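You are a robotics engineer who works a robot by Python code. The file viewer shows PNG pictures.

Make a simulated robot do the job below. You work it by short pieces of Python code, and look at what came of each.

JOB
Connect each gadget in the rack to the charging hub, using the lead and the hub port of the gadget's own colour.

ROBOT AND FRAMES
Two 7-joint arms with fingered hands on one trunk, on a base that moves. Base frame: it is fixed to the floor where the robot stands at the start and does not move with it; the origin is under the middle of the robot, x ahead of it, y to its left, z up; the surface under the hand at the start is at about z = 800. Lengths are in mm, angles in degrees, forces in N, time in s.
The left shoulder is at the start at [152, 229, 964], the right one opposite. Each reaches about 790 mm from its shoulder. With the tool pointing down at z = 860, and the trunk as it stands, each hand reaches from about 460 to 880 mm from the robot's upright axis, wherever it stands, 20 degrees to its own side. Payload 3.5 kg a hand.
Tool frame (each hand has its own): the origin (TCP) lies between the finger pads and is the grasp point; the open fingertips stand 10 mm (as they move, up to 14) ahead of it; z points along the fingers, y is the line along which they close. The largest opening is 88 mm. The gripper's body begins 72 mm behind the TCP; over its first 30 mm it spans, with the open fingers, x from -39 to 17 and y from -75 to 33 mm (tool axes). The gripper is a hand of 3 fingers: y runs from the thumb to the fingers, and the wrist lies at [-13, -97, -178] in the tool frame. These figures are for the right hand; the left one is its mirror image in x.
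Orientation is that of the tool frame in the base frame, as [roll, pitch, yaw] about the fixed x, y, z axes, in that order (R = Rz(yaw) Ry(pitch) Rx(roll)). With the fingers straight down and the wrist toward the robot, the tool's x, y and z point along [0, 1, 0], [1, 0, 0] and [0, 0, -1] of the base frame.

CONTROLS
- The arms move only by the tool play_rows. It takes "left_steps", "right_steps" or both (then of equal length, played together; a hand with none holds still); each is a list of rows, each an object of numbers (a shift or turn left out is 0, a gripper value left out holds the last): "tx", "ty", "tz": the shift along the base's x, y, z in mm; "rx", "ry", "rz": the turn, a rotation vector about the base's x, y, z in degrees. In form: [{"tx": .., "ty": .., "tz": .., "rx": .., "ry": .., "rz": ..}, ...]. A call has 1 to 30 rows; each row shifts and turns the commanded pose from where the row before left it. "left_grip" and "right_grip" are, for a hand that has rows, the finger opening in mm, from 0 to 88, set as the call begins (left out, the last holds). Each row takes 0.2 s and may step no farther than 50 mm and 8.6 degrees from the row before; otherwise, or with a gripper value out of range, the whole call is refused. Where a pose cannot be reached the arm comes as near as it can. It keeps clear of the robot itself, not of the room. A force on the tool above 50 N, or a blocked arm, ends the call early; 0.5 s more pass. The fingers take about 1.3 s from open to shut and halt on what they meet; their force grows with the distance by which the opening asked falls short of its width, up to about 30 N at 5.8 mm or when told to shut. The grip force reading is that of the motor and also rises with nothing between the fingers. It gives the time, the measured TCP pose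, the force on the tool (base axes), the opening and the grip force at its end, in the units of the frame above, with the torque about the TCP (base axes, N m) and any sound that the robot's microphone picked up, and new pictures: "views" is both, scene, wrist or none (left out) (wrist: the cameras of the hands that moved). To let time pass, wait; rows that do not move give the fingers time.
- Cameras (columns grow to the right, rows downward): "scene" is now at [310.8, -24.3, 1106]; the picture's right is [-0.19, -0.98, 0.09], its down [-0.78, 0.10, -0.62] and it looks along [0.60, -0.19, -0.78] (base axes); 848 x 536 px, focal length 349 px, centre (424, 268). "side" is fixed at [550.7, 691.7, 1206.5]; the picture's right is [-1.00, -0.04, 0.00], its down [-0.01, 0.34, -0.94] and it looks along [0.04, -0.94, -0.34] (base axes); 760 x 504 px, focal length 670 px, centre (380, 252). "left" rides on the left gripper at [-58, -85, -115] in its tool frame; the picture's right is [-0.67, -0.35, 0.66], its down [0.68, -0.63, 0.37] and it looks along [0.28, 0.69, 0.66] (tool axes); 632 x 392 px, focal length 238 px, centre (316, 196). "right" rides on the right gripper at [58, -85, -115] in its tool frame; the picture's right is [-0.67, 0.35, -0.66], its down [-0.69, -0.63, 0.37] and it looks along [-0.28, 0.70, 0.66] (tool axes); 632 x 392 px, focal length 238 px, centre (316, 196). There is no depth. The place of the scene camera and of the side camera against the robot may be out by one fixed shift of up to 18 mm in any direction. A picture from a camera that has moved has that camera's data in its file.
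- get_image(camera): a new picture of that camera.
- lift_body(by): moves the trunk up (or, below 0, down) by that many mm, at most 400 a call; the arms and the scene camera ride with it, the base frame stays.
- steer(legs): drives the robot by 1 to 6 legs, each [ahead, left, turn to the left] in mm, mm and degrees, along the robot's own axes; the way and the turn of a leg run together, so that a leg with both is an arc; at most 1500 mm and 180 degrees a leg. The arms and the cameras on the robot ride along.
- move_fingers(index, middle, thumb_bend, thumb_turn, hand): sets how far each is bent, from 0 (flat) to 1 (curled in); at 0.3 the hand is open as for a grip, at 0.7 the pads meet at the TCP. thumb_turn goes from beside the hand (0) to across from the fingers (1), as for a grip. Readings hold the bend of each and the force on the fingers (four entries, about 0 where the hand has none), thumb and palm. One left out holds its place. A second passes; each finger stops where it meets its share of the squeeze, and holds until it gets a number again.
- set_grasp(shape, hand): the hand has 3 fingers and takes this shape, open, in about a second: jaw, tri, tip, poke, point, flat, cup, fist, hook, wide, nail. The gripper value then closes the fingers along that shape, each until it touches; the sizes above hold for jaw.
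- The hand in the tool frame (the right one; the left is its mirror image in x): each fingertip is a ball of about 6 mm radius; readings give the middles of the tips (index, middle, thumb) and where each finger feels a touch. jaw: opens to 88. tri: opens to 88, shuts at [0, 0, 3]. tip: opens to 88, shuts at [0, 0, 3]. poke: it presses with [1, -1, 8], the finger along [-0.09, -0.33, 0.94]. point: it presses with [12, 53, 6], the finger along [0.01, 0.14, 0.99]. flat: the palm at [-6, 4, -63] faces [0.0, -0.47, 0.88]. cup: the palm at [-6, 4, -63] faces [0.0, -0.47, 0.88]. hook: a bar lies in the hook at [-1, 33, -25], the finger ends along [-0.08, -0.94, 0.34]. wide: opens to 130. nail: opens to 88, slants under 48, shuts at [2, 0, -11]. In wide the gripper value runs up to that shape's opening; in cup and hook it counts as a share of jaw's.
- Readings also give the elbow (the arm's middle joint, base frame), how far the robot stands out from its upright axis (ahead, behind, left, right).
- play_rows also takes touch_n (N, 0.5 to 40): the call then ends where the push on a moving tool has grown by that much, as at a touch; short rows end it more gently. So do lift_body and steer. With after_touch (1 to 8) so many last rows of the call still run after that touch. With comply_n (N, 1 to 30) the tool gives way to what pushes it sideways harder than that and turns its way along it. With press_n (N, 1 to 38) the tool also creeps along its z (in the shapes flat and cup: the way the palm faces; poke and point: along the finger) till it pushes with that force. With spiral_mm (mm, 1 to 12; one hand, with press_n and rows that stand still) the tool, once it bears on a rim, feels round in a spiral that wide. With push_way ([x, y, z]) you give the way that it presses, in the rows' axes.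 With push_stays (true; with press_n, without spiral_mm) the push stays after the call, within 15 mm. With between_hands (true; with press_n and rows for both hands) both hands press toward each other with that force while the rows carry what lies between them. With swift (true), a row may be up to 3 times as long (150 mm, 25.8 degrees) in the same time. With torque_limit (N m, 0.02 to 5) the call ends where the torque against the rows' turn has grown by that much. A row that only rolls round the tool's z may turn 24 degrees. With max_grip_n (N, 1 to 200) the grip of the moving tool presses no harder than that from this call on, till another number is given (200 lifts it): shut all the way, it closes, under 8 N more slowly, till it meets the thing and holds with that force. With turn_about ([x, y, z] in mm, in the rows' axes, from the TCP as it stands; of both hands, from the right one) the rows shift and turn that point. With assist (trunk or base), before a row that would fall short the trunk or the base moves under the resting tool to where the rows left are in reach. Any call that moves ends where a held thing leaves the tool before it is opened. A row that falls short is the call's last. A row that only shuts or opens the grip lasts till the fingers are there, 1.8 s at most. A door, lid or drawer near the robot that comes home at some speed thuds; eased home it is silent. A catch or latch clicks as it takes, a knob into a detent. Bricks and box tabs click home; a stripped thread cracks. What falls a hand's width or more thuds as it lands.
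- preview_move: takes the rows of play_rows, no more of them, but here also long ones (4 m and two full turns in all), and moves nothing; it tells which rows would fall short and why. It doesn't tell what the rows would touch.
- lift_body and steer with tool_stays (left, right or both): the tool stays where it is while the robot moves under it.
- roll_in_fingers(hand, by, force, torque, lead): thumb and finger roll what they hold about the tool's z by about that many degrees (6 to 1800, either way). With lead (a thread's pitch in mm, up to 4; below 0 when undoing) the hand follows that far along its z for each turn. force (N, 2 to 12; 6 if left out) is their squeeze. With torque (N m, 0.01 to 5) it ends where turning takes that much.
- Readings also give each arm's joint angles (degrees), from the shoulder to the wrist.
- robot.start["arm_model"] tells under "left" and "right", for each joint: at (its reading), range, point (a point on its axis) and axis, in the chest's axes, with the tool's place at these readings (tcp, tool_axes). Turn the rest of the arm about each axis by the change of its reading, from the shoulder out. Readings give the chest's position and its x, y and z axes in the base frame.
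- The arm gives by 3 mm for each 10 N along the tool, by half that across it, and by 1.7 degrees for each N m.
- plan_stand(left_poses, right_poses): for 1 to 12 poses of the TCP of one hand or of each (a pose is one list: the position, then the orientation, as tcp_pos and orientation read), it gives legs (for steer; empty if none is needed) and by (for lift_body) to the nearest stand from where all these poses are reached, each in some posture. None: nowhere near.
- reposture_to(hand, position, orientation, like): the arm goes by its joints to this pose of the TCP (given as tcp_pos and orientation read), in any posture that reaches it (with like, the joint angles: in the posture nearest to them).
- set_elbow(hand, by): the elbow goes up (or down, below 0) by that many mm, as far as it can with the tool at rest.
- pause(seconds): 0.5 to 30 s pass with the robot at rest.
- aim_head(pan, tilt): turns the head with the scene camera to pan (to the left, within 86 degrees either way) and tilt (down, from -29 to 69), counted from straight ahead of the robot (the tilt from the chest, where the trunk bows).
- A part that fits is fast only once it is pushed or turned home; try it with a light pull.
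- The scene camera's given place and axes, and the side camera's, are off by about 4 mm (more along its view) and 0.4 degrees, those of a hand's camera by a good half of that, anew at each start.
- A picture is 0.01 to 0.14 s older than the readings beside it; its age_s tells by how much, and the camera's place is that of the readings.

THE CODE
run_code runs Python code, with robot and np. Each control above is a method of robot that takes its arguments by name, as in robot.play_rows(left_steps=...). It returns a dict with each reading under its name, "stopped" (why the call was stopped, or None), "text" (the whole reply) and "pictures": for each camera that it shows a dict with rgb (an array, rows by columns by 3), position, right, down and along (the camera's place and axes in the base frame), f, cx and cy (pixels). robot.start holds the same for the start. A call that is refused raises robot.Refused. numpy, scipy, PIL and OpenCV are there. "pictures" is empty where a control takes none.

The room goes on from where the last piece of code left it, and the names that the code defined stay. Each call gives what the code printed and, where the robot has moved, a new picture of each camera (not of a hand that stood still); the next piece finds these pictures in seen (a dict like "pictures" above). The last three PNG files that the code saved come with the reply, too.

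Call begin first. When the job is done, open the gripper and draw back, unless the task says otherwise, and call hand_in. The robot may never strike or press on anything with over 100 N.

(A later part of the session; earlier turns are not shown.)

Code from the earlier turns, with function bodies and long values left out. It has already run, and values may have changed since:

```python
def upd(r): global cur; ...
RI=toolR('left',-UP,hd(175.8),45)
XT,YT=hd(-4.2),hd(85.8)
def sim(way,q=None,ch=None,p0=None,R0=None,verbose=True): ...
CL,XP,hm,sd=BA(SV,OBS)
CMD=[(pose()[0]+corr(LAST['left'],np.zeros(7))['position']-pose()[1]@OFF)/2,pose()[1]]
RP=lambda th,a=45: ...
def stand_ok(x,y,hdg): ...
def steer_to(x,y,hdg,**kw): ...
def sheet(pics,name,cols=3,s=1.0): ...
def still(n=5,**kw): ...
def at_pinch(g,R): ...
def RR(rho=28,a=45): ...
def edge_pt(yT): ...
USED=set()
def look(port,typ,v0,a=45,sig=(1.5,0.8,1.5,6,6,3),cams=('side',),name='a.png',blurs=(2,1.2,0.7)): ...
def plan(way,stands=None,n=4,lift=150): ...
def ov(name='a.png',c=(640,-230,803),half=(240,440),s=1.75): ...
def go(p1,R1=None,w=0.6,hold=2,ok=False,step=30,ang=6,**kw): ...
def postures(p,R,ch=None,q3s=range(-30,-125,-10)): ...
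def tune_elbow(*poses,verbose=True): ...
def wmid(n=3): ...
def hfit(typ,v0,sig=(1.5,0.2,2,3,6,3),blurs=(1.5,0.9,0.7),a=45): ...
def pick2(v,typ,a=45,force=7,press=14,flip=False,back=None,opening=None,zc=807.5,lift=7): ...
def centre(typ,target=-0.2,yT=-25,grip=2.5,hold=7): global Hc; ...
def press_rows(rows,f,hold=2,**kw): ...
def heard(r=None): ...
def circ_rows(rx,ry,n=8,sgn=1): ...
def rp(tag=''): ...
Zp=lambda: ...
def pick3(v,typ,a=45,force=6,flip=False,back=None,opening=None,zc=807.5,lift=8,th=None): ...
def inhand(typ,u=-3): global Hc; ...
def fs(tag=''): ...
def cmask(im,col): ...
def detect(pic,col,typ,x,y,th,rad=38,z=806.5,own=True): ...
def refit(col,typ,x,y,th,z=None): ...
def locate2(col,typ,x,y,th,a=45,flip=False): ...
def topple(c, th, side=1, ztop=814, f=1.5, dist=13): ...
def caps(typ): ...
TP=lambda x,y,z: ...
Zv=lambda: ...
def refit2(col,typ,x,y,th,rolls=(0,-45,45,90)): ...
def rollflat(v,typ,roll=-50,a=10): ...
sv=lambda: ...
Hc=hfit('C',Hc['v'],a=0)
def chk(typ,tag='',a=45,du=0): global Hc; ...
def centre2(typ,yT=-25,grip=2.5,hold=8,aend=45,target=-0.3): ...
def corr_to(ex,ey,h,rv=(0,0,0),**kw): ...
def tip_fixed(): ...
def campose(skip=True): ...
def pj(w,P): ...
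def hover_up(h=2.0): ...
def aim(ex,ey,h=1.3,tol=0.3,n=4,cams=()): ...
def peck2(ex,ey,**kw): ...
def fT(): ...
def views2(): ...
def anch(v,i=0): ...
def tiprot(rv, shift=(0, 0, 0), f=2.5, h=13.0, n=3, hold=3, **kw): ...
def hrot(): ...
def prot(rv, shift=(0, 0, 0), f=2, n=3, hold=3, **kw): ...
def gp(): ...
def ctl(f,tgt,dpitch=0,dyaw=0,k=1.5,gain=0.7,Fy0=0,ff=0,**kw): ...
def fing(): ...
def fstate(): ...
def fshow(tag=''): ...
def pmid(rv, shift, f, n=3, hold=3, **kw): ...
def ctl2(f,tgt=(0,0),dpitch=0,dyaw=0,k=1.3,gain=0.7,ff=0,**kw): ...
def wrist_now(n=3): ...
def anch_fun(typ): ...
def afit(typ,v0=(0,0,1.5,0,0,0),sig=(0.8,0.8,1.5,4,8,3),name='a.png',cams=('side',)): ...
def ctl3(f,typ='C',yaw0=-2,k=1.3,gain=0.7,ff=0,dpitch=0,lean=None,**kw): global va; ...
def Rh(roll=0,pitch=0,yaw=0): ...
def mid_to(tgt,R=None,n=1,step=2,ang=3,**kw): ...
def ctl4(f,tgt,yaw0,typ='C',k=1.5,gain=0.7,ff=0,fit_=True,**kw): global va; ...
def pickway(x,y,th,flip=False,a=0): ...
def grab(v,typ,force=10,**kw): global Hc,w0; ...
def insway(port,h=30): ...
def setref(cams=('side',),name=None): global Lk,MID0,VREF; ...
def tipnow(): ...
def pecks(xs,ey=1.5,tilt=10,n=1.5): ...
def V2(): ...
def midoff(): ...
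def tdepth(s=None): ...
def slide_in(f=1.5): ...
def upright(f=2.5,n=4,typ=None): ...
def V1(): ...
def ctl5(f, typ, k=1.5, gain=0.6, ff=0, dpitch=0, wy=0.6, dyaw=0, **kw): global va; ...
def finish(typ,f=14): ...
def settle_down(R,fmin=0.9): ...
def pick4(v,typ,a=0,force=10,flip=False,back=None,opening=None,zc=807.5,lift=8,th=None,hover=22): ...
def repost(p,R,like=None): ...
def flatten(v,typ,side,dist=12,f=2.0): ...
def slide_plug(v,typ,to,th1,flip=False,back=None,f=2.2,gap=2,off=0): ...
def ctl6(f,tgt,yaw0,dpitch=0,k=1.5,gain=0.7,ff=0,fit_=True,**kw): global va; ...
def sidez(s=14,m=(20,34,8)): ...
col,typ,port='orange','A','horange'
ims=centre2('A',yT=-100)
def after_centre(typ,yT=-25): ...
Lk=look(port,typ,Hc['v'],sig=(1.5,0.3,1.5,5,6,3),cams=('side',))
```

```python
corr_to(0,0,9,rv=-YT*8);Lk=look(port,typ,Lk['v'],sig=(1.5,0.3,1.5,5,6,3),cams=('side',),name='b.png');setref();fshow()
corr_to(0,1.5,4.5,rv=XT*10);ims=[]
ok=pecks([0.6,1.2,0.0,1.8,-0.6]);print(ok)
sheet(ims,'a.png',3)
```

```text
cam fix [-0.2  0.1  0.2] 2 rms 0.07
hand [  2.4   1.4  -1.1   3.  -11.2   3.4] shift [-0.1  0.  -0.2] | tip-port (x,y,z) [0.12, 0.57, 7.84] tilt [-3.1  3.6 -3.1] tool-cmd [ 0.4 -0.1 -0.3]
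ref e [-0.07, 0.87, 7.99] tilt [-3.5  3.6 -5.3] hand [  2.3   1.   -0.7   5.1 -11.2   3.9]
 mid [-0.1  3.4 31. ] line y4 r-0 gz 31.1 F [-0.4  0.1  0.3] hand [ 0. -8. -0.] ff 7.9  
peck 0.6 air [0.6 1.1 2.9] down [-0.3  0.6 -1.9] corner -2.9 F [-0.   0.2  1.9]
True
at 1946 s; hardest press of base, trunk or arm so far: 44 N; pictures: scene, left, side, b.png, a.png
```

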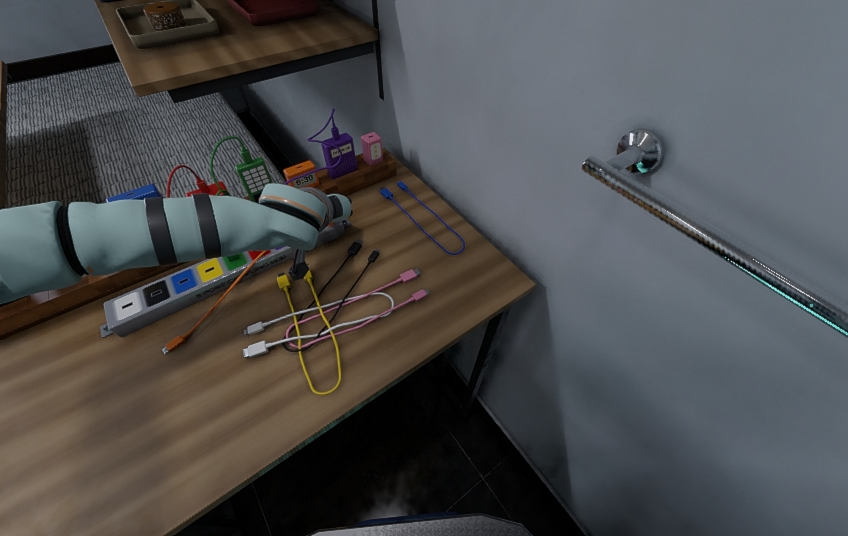

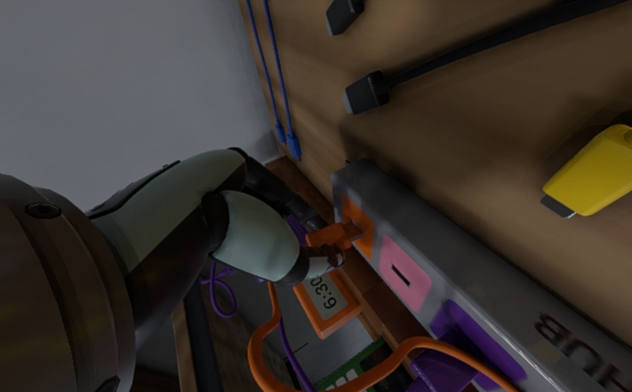

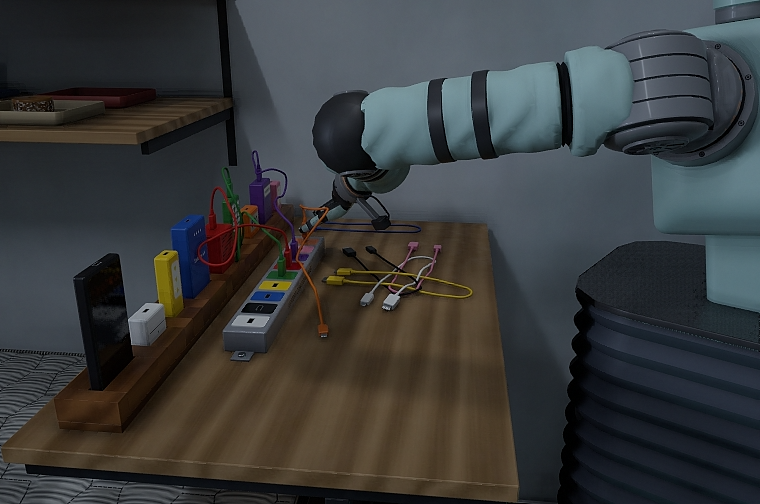

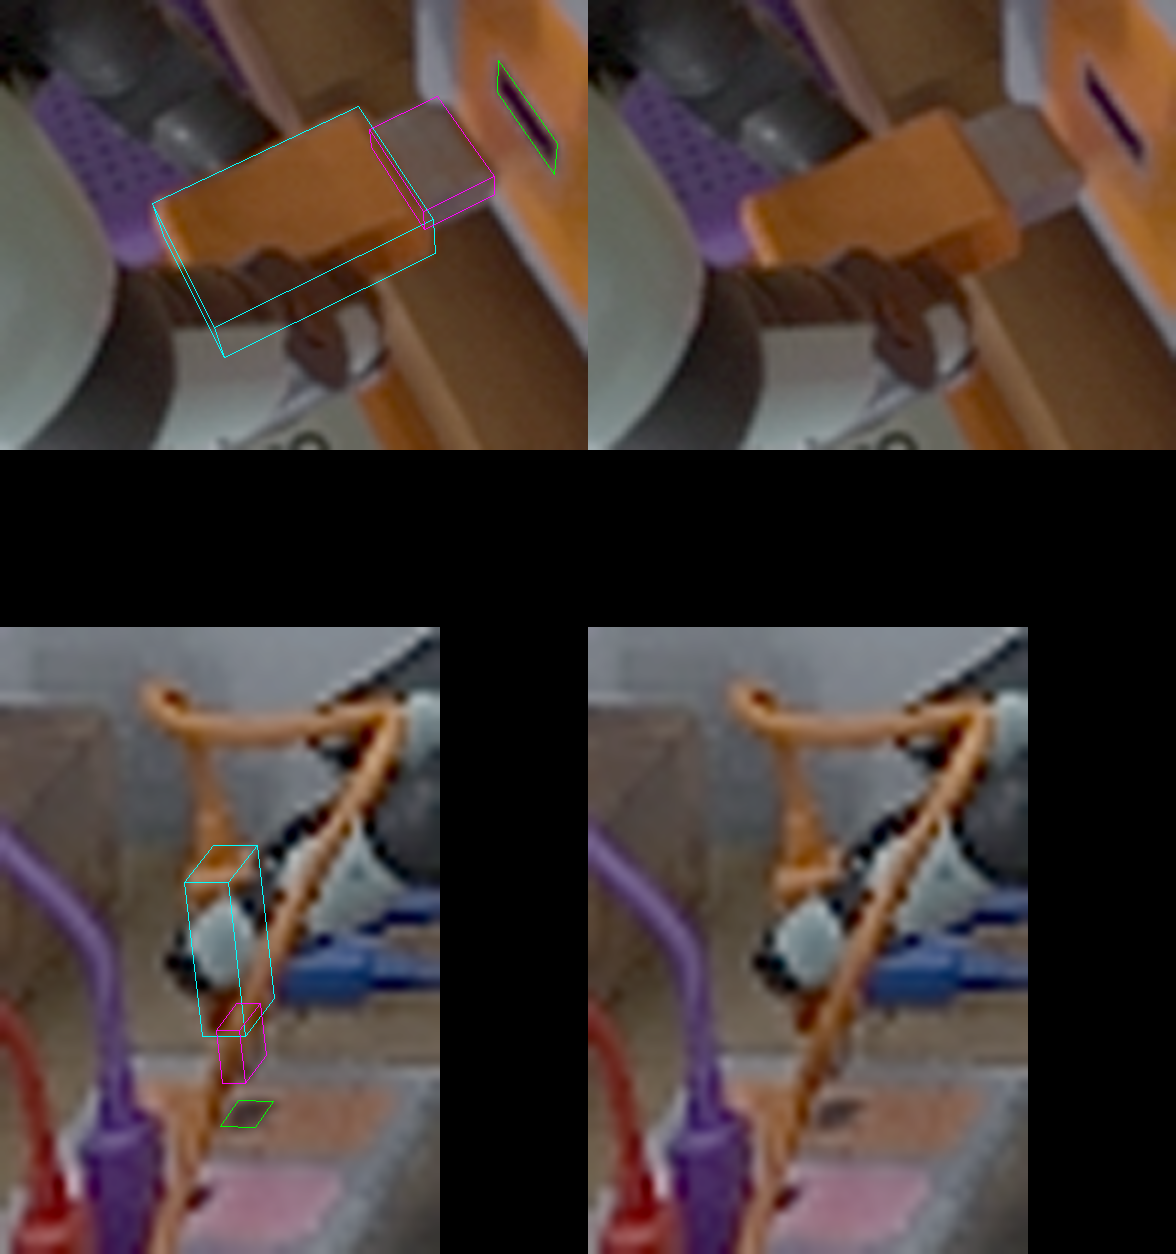

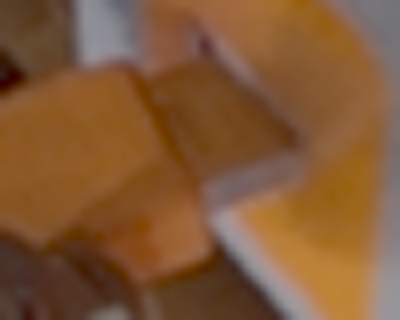

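```python
MO=midoff();print(MO);ims=[];slide_in();upright()
va=afit(typ,v0=(0,0,2,0,0,0))
sheet(ims,'b.png',4)
```

```text
[-1.5  0.7 23.5]
slide e [-0.1 -0.2 -1.5] F [-0.   0.3  1.8]
slide e [-0.1 -0.3 -1.6] F [0. 0. 2.]
slide e [-0.  -1.2 -2. ] F [-0.3  0.3  1.5]
up depth 3.1 mid [-1.2 -2.5 20.5] line y3 r7 gz 21.4 F [0.1 1.2 2.5] hand [ 7. -8.  3.] ff 7.3  
up depth 2.7 mid [-2.1 -0.8 20.8] line y2 r6 gz 21.6 F [0.2 1.2 2.7] hand [ 6. -8. -0.] ff 7.7  
up depth 3.3 mid [-1.1 -0.2 20.2] line y2 r6 gz 21.3 F [0.  0.5 2.3] hand [ 5. -8. -3.] ff 8.0  
up depth 3.2 mid [-1.4  1.3 20.4] line y3 r2 gz 21.6 F [ 0.  -0.7  2.2] hand [ 4. -8. -0.] ff 8.5  
afit port [ 0.4 -0.4] depth 1.3 tilt [ 2.1 -1.4  4.5] sd [0.2 0.2 0.1 0.4 0.5 1. ]
at 1955 s; hardest press of base, trunk or arm so far: 44 N; pictures: scene, left, side, a.png, b.png
```

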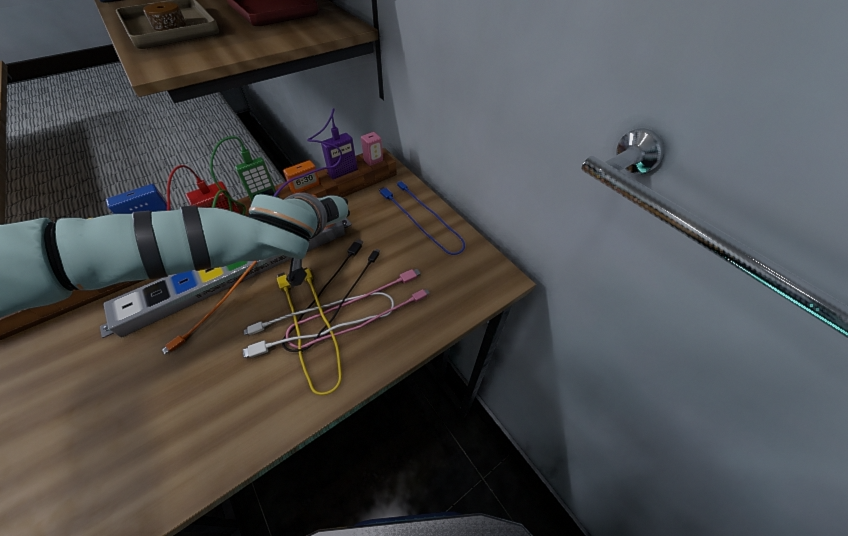

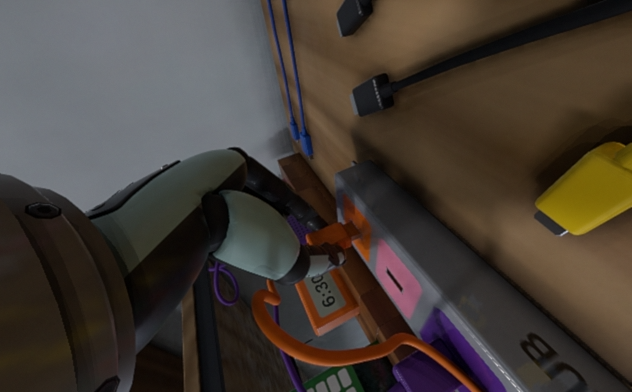

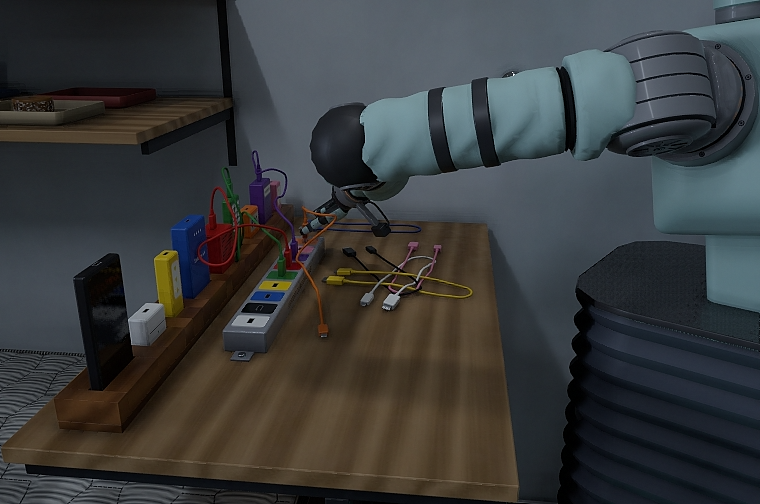

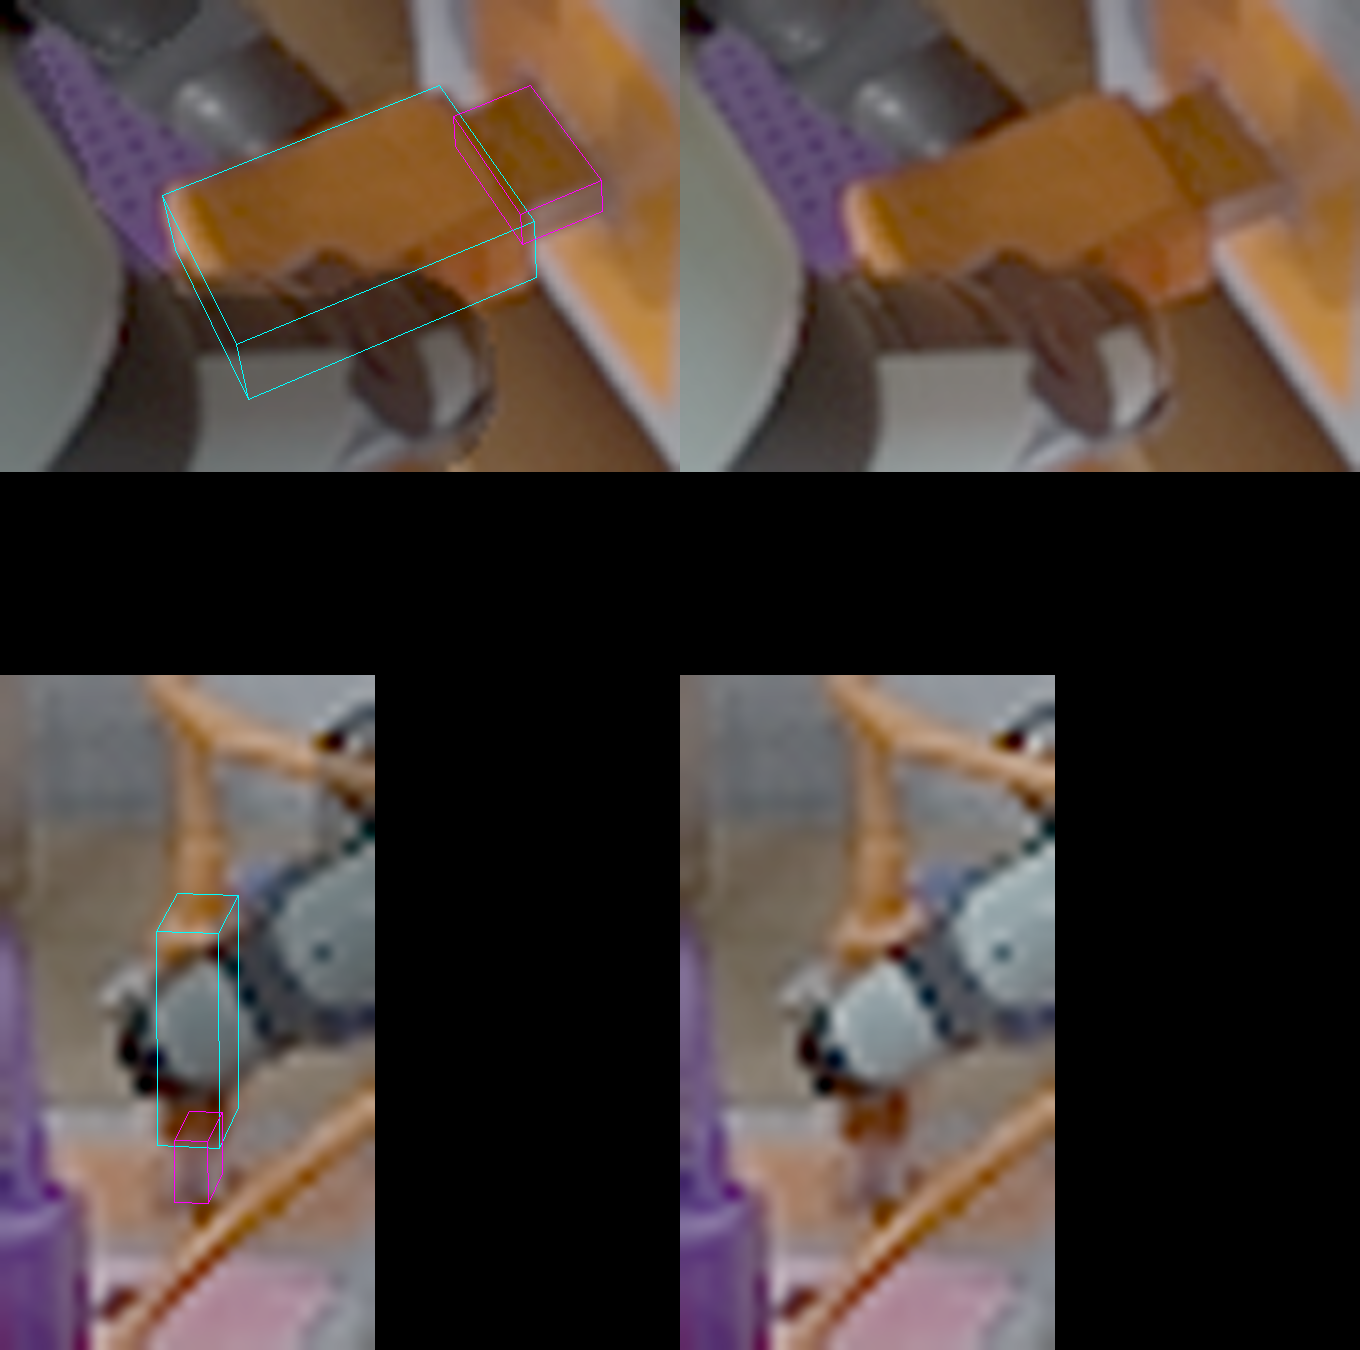

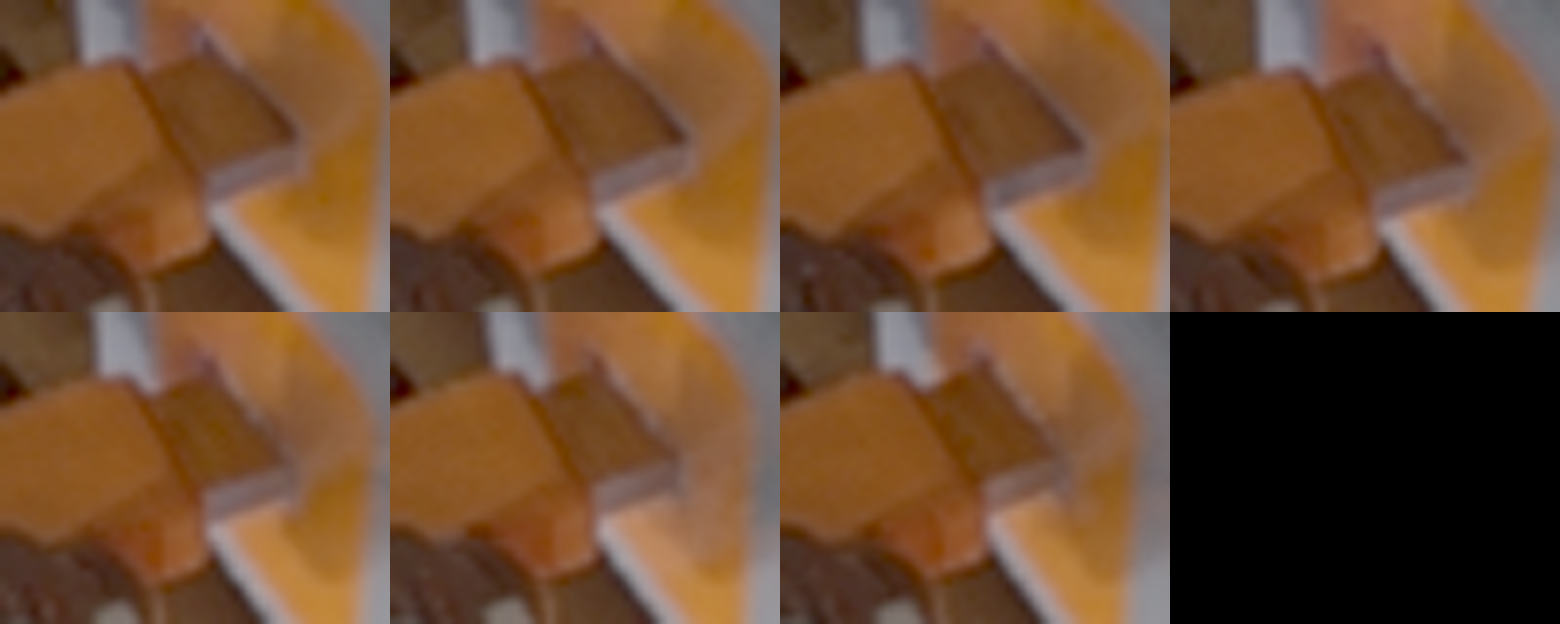

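```python
ims=[]
ctl5(2.5,typ,wy=0.4)
for i in range(5): ctl5(2.8,typ,dpitch=4,wy=0.4)
ctl5(3,typ,wy=0.4)
sheet(ims,'b.png',4)
```

```text
f2.5 mid [-1.   1.6 19.8] line y1 r1 gz 21.0 F [-0.  -0.8  1.9] hand [ 3. -8. -2.] ff 8.4  
afit port [ 0.3 -0.2] depth 1.3 tilt [ 1.2 -0.3  3.8] sd [0.2 0.1 0.1 0.4 0.5 1.1]
f2.8 mid [-0.6  1.6 19.8] line y-4 r3 gz 20.4 F [ 0.2 -0.4  2.8] hand [ 1. -4. -3.] ff 8.3  
afit port [ 0.2 -0. ] depth 1.6 tilt [1.7 0.1 2.1] sd [0.2 0.2 0.1 0.5 0.5 1. ]
f2.8 mid [-0.4  1.5 19.3] line y-5 r2 gz 20.0 F [ 0.4 -0.9  3.1] hand [-0. -0. -4.] ff 8.5  
afit port [-0.  -0.1] depth 1.8 tilt [1.1 0.7 3.4] sd [0.2 0.2 0.1 0.5 0.5 0.9]
f2.8 mid [-1.1  2.2 19.1] line y-6 r-1 gz 19.7 F [ 0.6 -0.1  2.5] hand [-2.  4. -6.] ff 8.5  
afit port [ 0.1 -0.3] depth 1.9 tilt [-1.  -1.3  1.8] sd [0.2 0.2 0.1 0.6 0.6 0.9]
f2.8 mid [-0.9  1.1 19.7] line y-6 r4 gz 19.4 F [ 0.9 -0.2  3.2] hand [-2.  8. -6.] ff 8.7  
afit port [ 0.2 -0.1] depth 1.7 tilt [-1.8 -1.9  1.8] sd [0.2 0.2 0.2 0.7 0.6 1. ]
f2.8 mid [-1.3  1.3 20. ] line y-7 r4 gz 19.7 F [ 1.  -0.2  2.7] hand [-2. 12. -7.] ff 8.8  
afit port [-0.1  0.1] depth 1.5 tilt [1.  1.4 0.3] sd [0.2 0.2 0.2 0.8 0.7 1. ]
f3.0 mid [-0.2  0.5 19.6] line y-7 r3 gz 19.3 F [0.7 0.3 2.6] hand [-3. 12. -7.] ff 8.5  
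afit port [-0.1  0.3] depth 1.9 tilt [1.  1.8 1.4] sd [0.2 0.2 0.2 0.9 0.7 0.9]
at 1965 s; hardest press of base, trunk or arm so far: 44 N; pictures: scene, left, side, b.png
```

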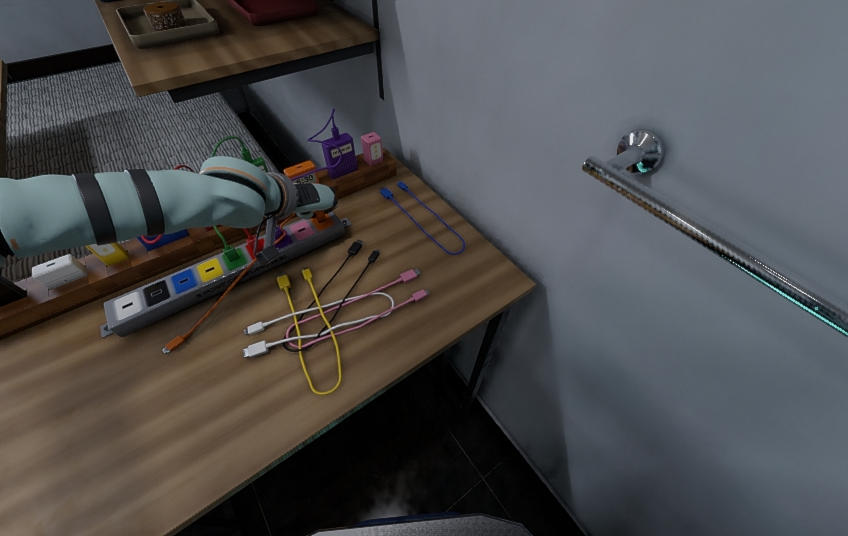

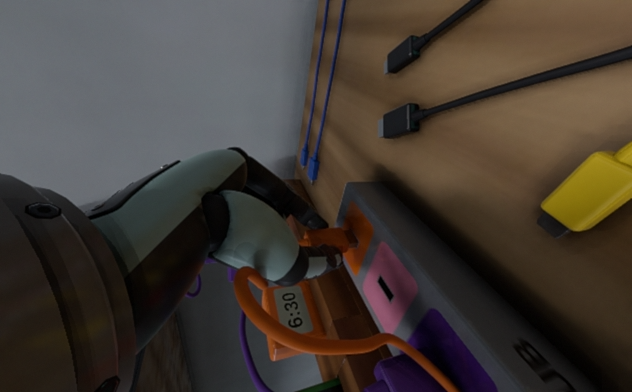

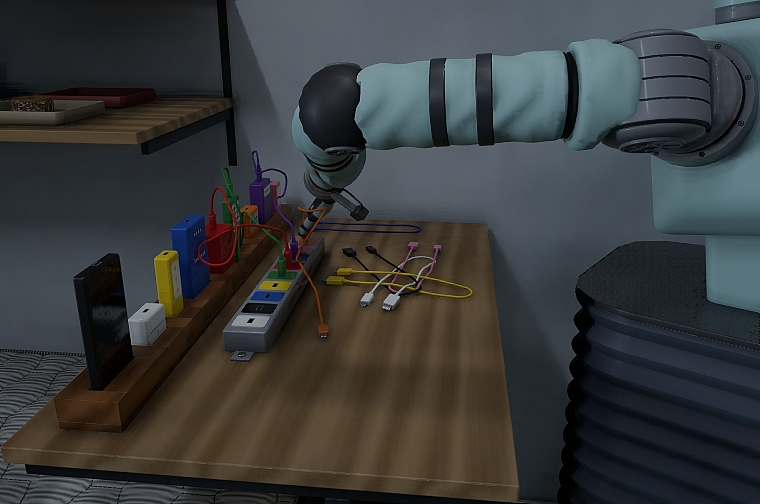

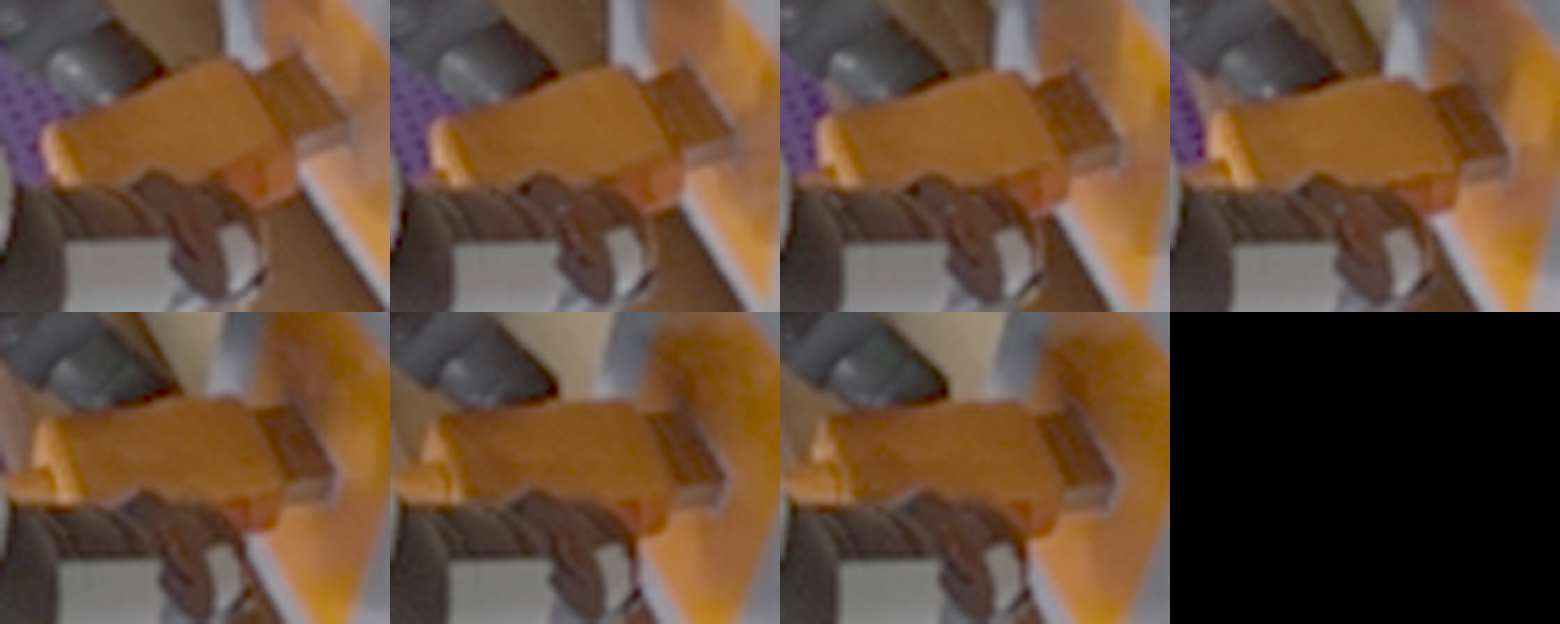

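```python
ims=[]
ctl6(4,(-0.6,0.9),-4,max_grip_n=11,hold=4)
for f in (6.5,9,11,13,14.5):
    h_=ctl6(f,(-0.6,0.9),-4,ff=-0.7,hold=4)
    if h_ or abs(va[3])>7 or abs(va[4])>7: break
sheet(ims,'b.png',4);print(h_)
```

```text
f4.0 mid [-1.4  1.9 19.6] line y-6 r1 gz 19.9 F [0.8 0.1 4.1] hand [-3. 12. -5.] ff 11.3  
afit port [-0.2  0.1] depth 1.7 tilt [ 0.4 -0.4  1. ] sd [0.2 0.3 0.2 0.9 0.7 0.9]
f6.5 mid [-1.2  1.  19.5] line y-6 r5 gz 19.0 F [1.2 0.9 6.1] hand [-3. 12. -4.] ff 11.1  
afit port [-0.4  0.5] depth 1.8 tilt [1.8 0.8 2. ] sd [0.2 0.2 0.1 0.7 0.6 0.9]
f9.0 mid [-0.5 -0.8 17.4] line y-3 r5 gz 16.8 F [ 0.1 -0.3  7.7] hand [-2. 12. -3.] ff 11.8  
afit port [-0.2  0.4] depth 2.8 tilt [ 2.6 -0.4  2.7] sd [0.2 0.2 0.2 0.8 0.6 0.9]
f11.0 mid [-1.4  0.5 16.8] line y-4 r2 gz 16.2 F [-0.1  0.2 10. ] hand [-5. 12. -4.] ff 12.0  
afit port [-0.1 -0.1] depth 3.5 tilt [ 0.6 -0.2  1.8] sd [0.2 0.2 0.1 0.7 0.7 0.9]
f13.0 mid [-1.4  0.5 15.1] line y-5 r2 gz 14.4 F [-0.3  0.2 12.2] hand [-5. 12. -4.] ff 12.5  
afit port [0.2 0. ] depth 4.4 tilt [ 2.1 -1.1  6.1] sd [0.2 0.2 0.1 0.6 0.6 0.6]
f14.5 mid [-0.6  1.3 11.3] line y-4 r0 gz 10.5 F [-1.   0.4 10.8] hand [-6. 12. -3.] ff 12.2  ['heard: snap']
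afit port [0. 0.] depth 5.4 tilt [1.7 1.5 6.5] sd [0.4 0.4 0.2 1.5 1.4 0.7]
True
at 1975 s; hardest press of base, trunk or arm so far: 44 N; pictures: scene, left, side, b.png
```

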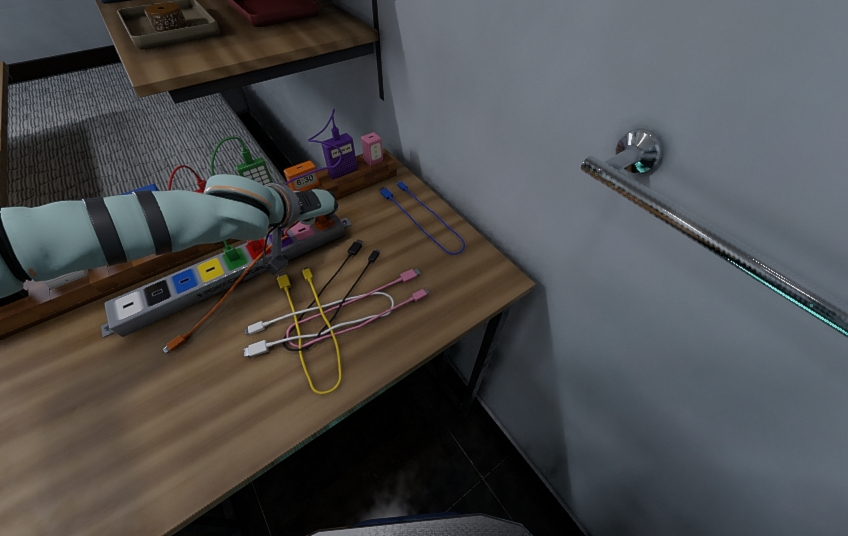

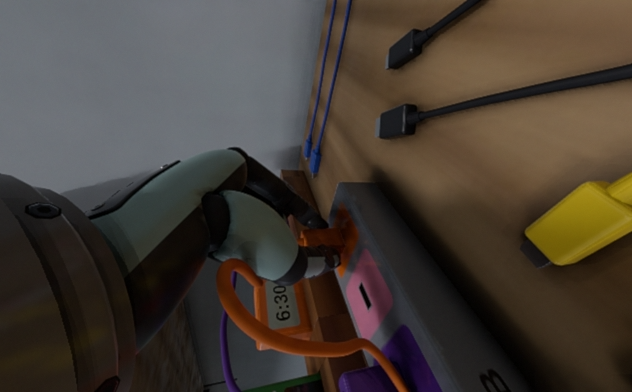

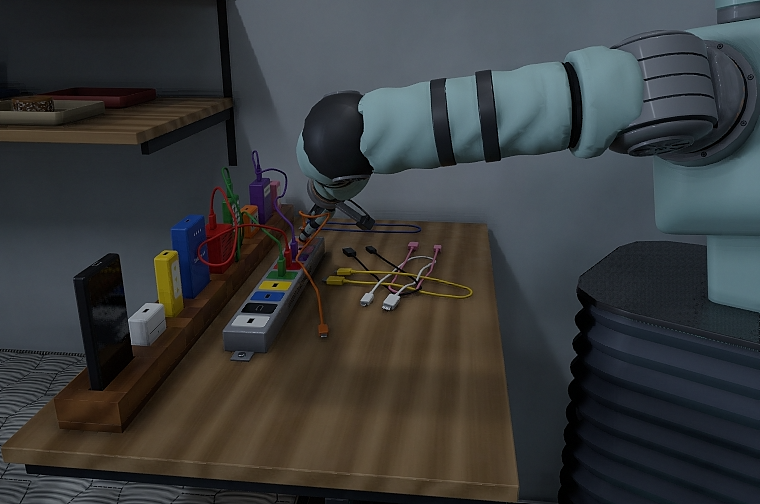

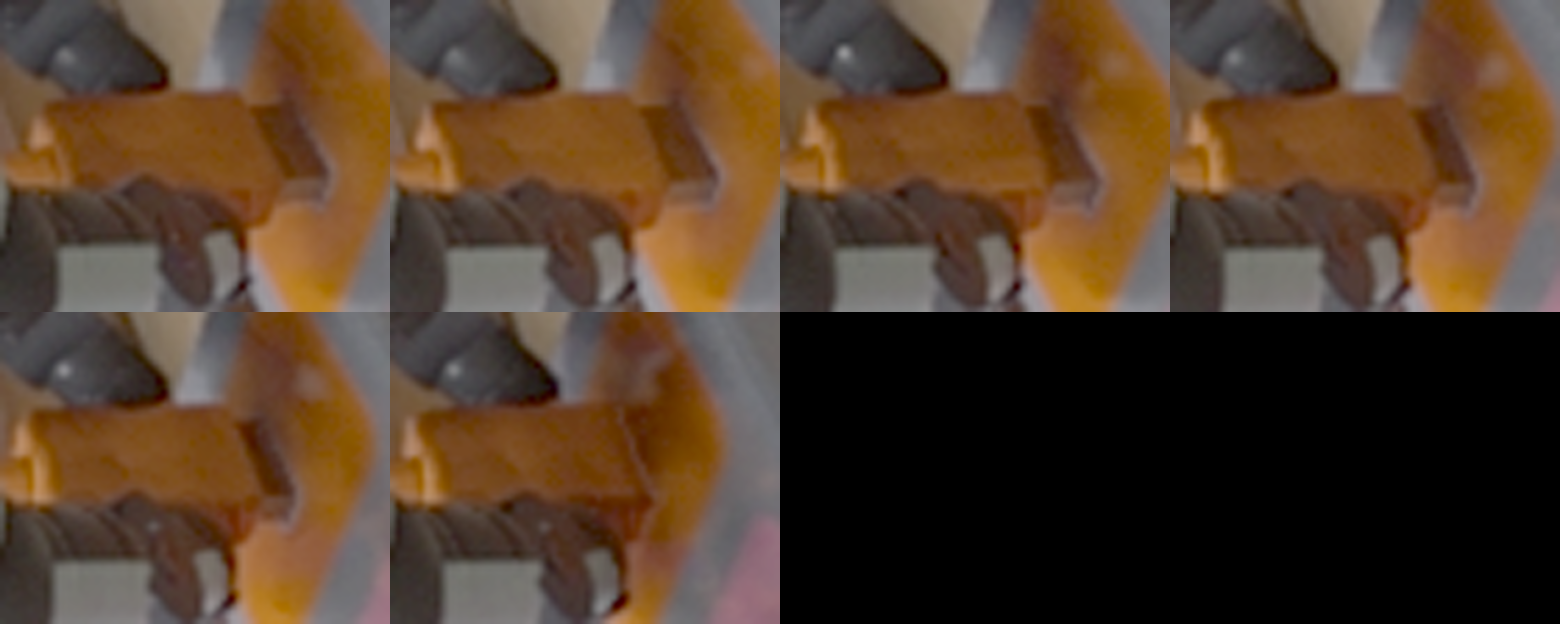

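```python
im=finish(typ,f=14);sheet(im,'a.png',2);print(USED)
go(*at_pinch([600,-330,960],RI),step=20)
ov('b.png',c=(640,-250,803),half=(180,260),s=2.6)
```

```text
home mid [ 0.1  1.3 10.9] line y-4 r0 gz 10.2 F [-1.4  1.3 12.8] hand [-6. 12. -3.] ff 12.5  
t 1983.6 stop None dev [ 0.9  0.6 -0.3] [-0. -0.  0.] F [-0.1, -1.0, 1.3] [0.0, 0.0, -0.23] w 28.0 gf 0.1 ff [0.0, 0.1, 0.0, 0.0, 0.0, 0.0] q [ 85.  56. -82.  98.  53. -43.  27.] 
{'hpurple', 'hred', 'gpurple', 'ggreen', 'horange', 'hgreen', 'gred'}
at 1987 s; hardest press of base, trunk or arm so far: 44 N; pictures: scene, left, side, a.png, b.png
```

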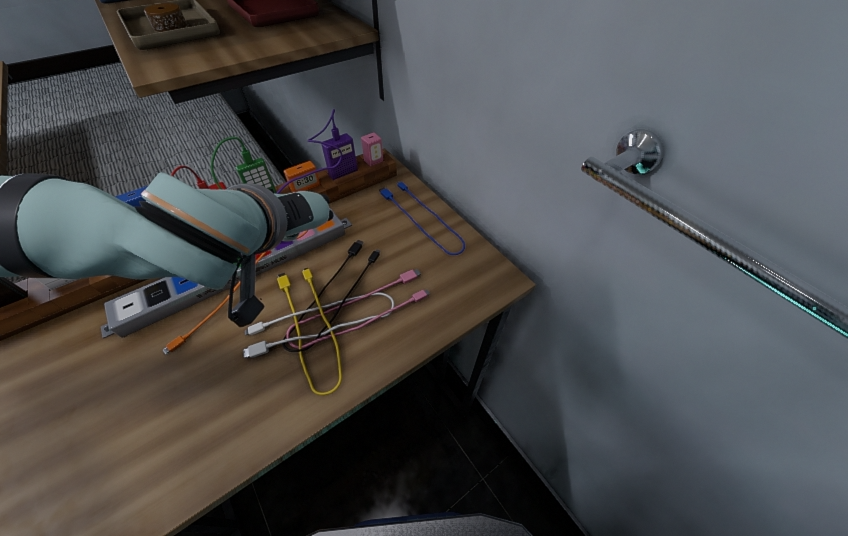

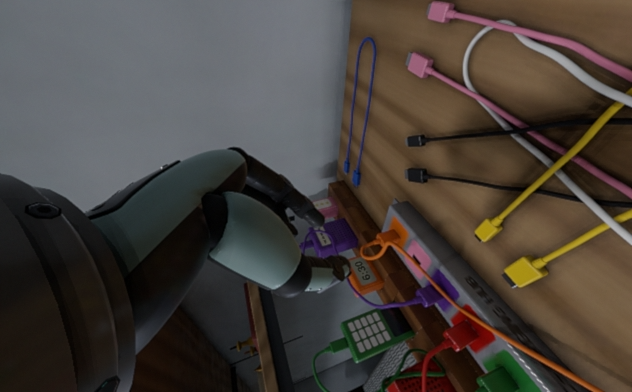

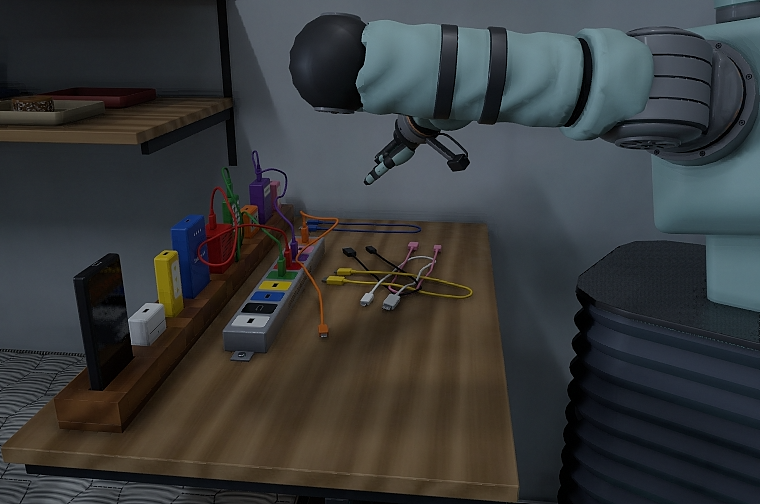

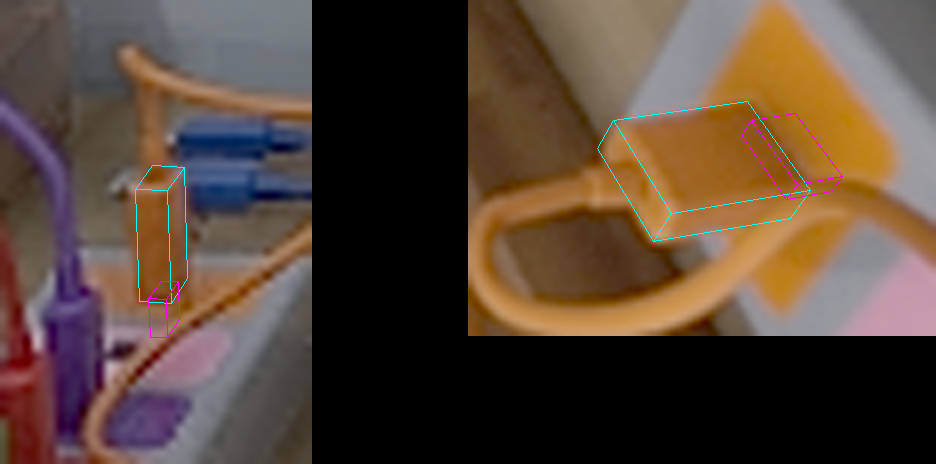

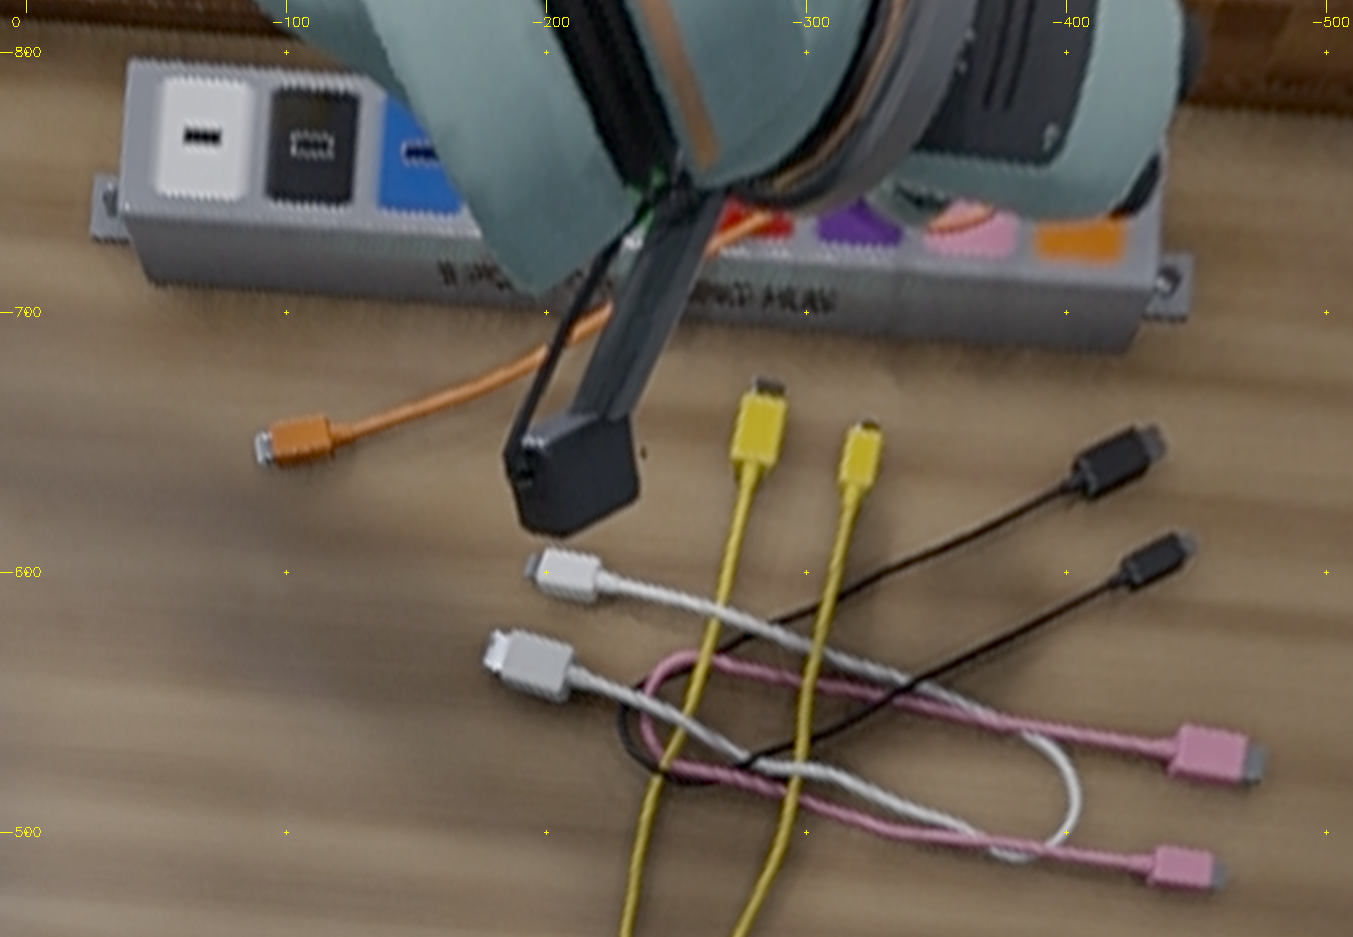

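```python
col,typ,port='orange','C','gorange'
o=plan(pickway(643,-99,100)+[at_pinch([630,-100,850],RP(160,0)),at_pinch([630,-110,850],RP(230,0))],stands=[(x,y,h) for x in (60,90,120) for y in (-160,-120,-80,-40) for h in (-45,-30,-15)],n=10)
print(cur['left_joint angles'])
```

```text
(21, (60, -160, -45), array([ 42.,  88., -45.,  84., -94., 115.,  21.]), array([ 20., 119., -51., 130.,  33., -26.,  98.]))
   (15, (90, -120, -45), array([ 44.,  85., -45.,  91., -93., 110.,  32.]), array([-25., 132.,  -9., 133.,  16., -32., 134.]))
   (14, (90, -160, -45), array([ 62.,  96., -75.,  94., -78.,  99.,  26.]), array([-14., 133., -27., 135.,  -1., -29., 144.]))
   (12, (120, -80, -15), array([  75.,   26.,  -45.,   55.,  152., -146.,  -53.]), array([  45.,   37.,  -33.,  115.,   66., -100.,   63.]))
   (12, (120, -40, -30), array([  65.,   46.,  -45.,   74.,  152., -130.,  -53.]), array([ 41.,  57., -36., 125.,  66., -95.,  80.]))
   (11, (90, -40, -30), array([  68.,   44.,  -45.,   64.,  153., -136.,  -56.]), array([ 43.,  58., -36., 119.,  66., -90.,  74.]))
   (11, (120, -80, -30), array([  62.,   53.,  -45.,   80.,  153., -129.,  -55.]), array([ 35.,  65., -33., 129.,  66., -88.,  77.]))
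   (11, (120, -40, -45), array([  51.,   74.,  -45.,   92.,  153., -110.,  -64.]), array([ 29.,  89., -37., 137.,  59., -74.,  96.]))
   (10, (60, -40, -30), array([  72.,   40.,  -45.,   51.,  154., -141.,  -60.]), array([ 45.,  59., -37., 113.,  68., -84.,  69.]))
   (9, (90, -120, -15), array([  76.,   29.,  -45.,   49.,  155., -151.,  -57.]), array([ 43.,  42., -29., 112.,  69., -94.,  54.]))
[90.7, 62.8, -81.3, 129.8, 53.5, -79.9, 52.1]
at 1987 s; hardest press of base, trunk or arm so far: 44 N; pictures: none, as the robot has not moved
```

```python
print(stand_ok(118,-75,-20),stand_ok(118,-75,-35))
steer_to(118,-75,-35.4);steer_to(118,-75,-20)
print(CMD[0],cur['left_joint angles'])
print(sim([at_pinch([600,-110,920],RP(230,10)),at_pinch([620,-120,880],RP(170,0)),at_pinch([645,-150,855],RP(115,0))]))
```

```text
True True
steer None [115.8, -72.7, -35.3] [542.0, 254.0, 487.0, 370.0]
steer None [120.0, -70.5, -19.5] [542.0, 256.0, 487.0, 370.0]
[ 650.4 -138.7  961.6] [90.7, 62.8, -81.3, 129.8, 53.5, -79.8, 52.0]
   [ 600.3 -109.6  923. ] q [ 80.  72. -73. 128.  75. -64.  85.] err 0.0 elb [ 540.  270. 1139.] (119.7, 'hub', 'h12')
   [ 620. -120.  883.] q [ 77.  64. -72. 104. 119. -56. -18.] err 0.0 elb [ 554.  240. 1108.] (86.0, 'table', 'h12')
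   [ 645. -150.  858.] q [  82.   39.  -70.   64.  153. -105.  -65.] err 0.0 elb [ 574.  112. 1075.] (45.5, 'hub', 'h11')
(array([  81.8,   38.9,  -70.3,   63.7,  152.6, -105.3,  -64.6]), np.float64(0.03381085964772097), (45.5, 'hub', 'h11'))
at 1990 s; hardest press of base, trunk or arm so far: 44 N; pictures: scene, right, left, side
```

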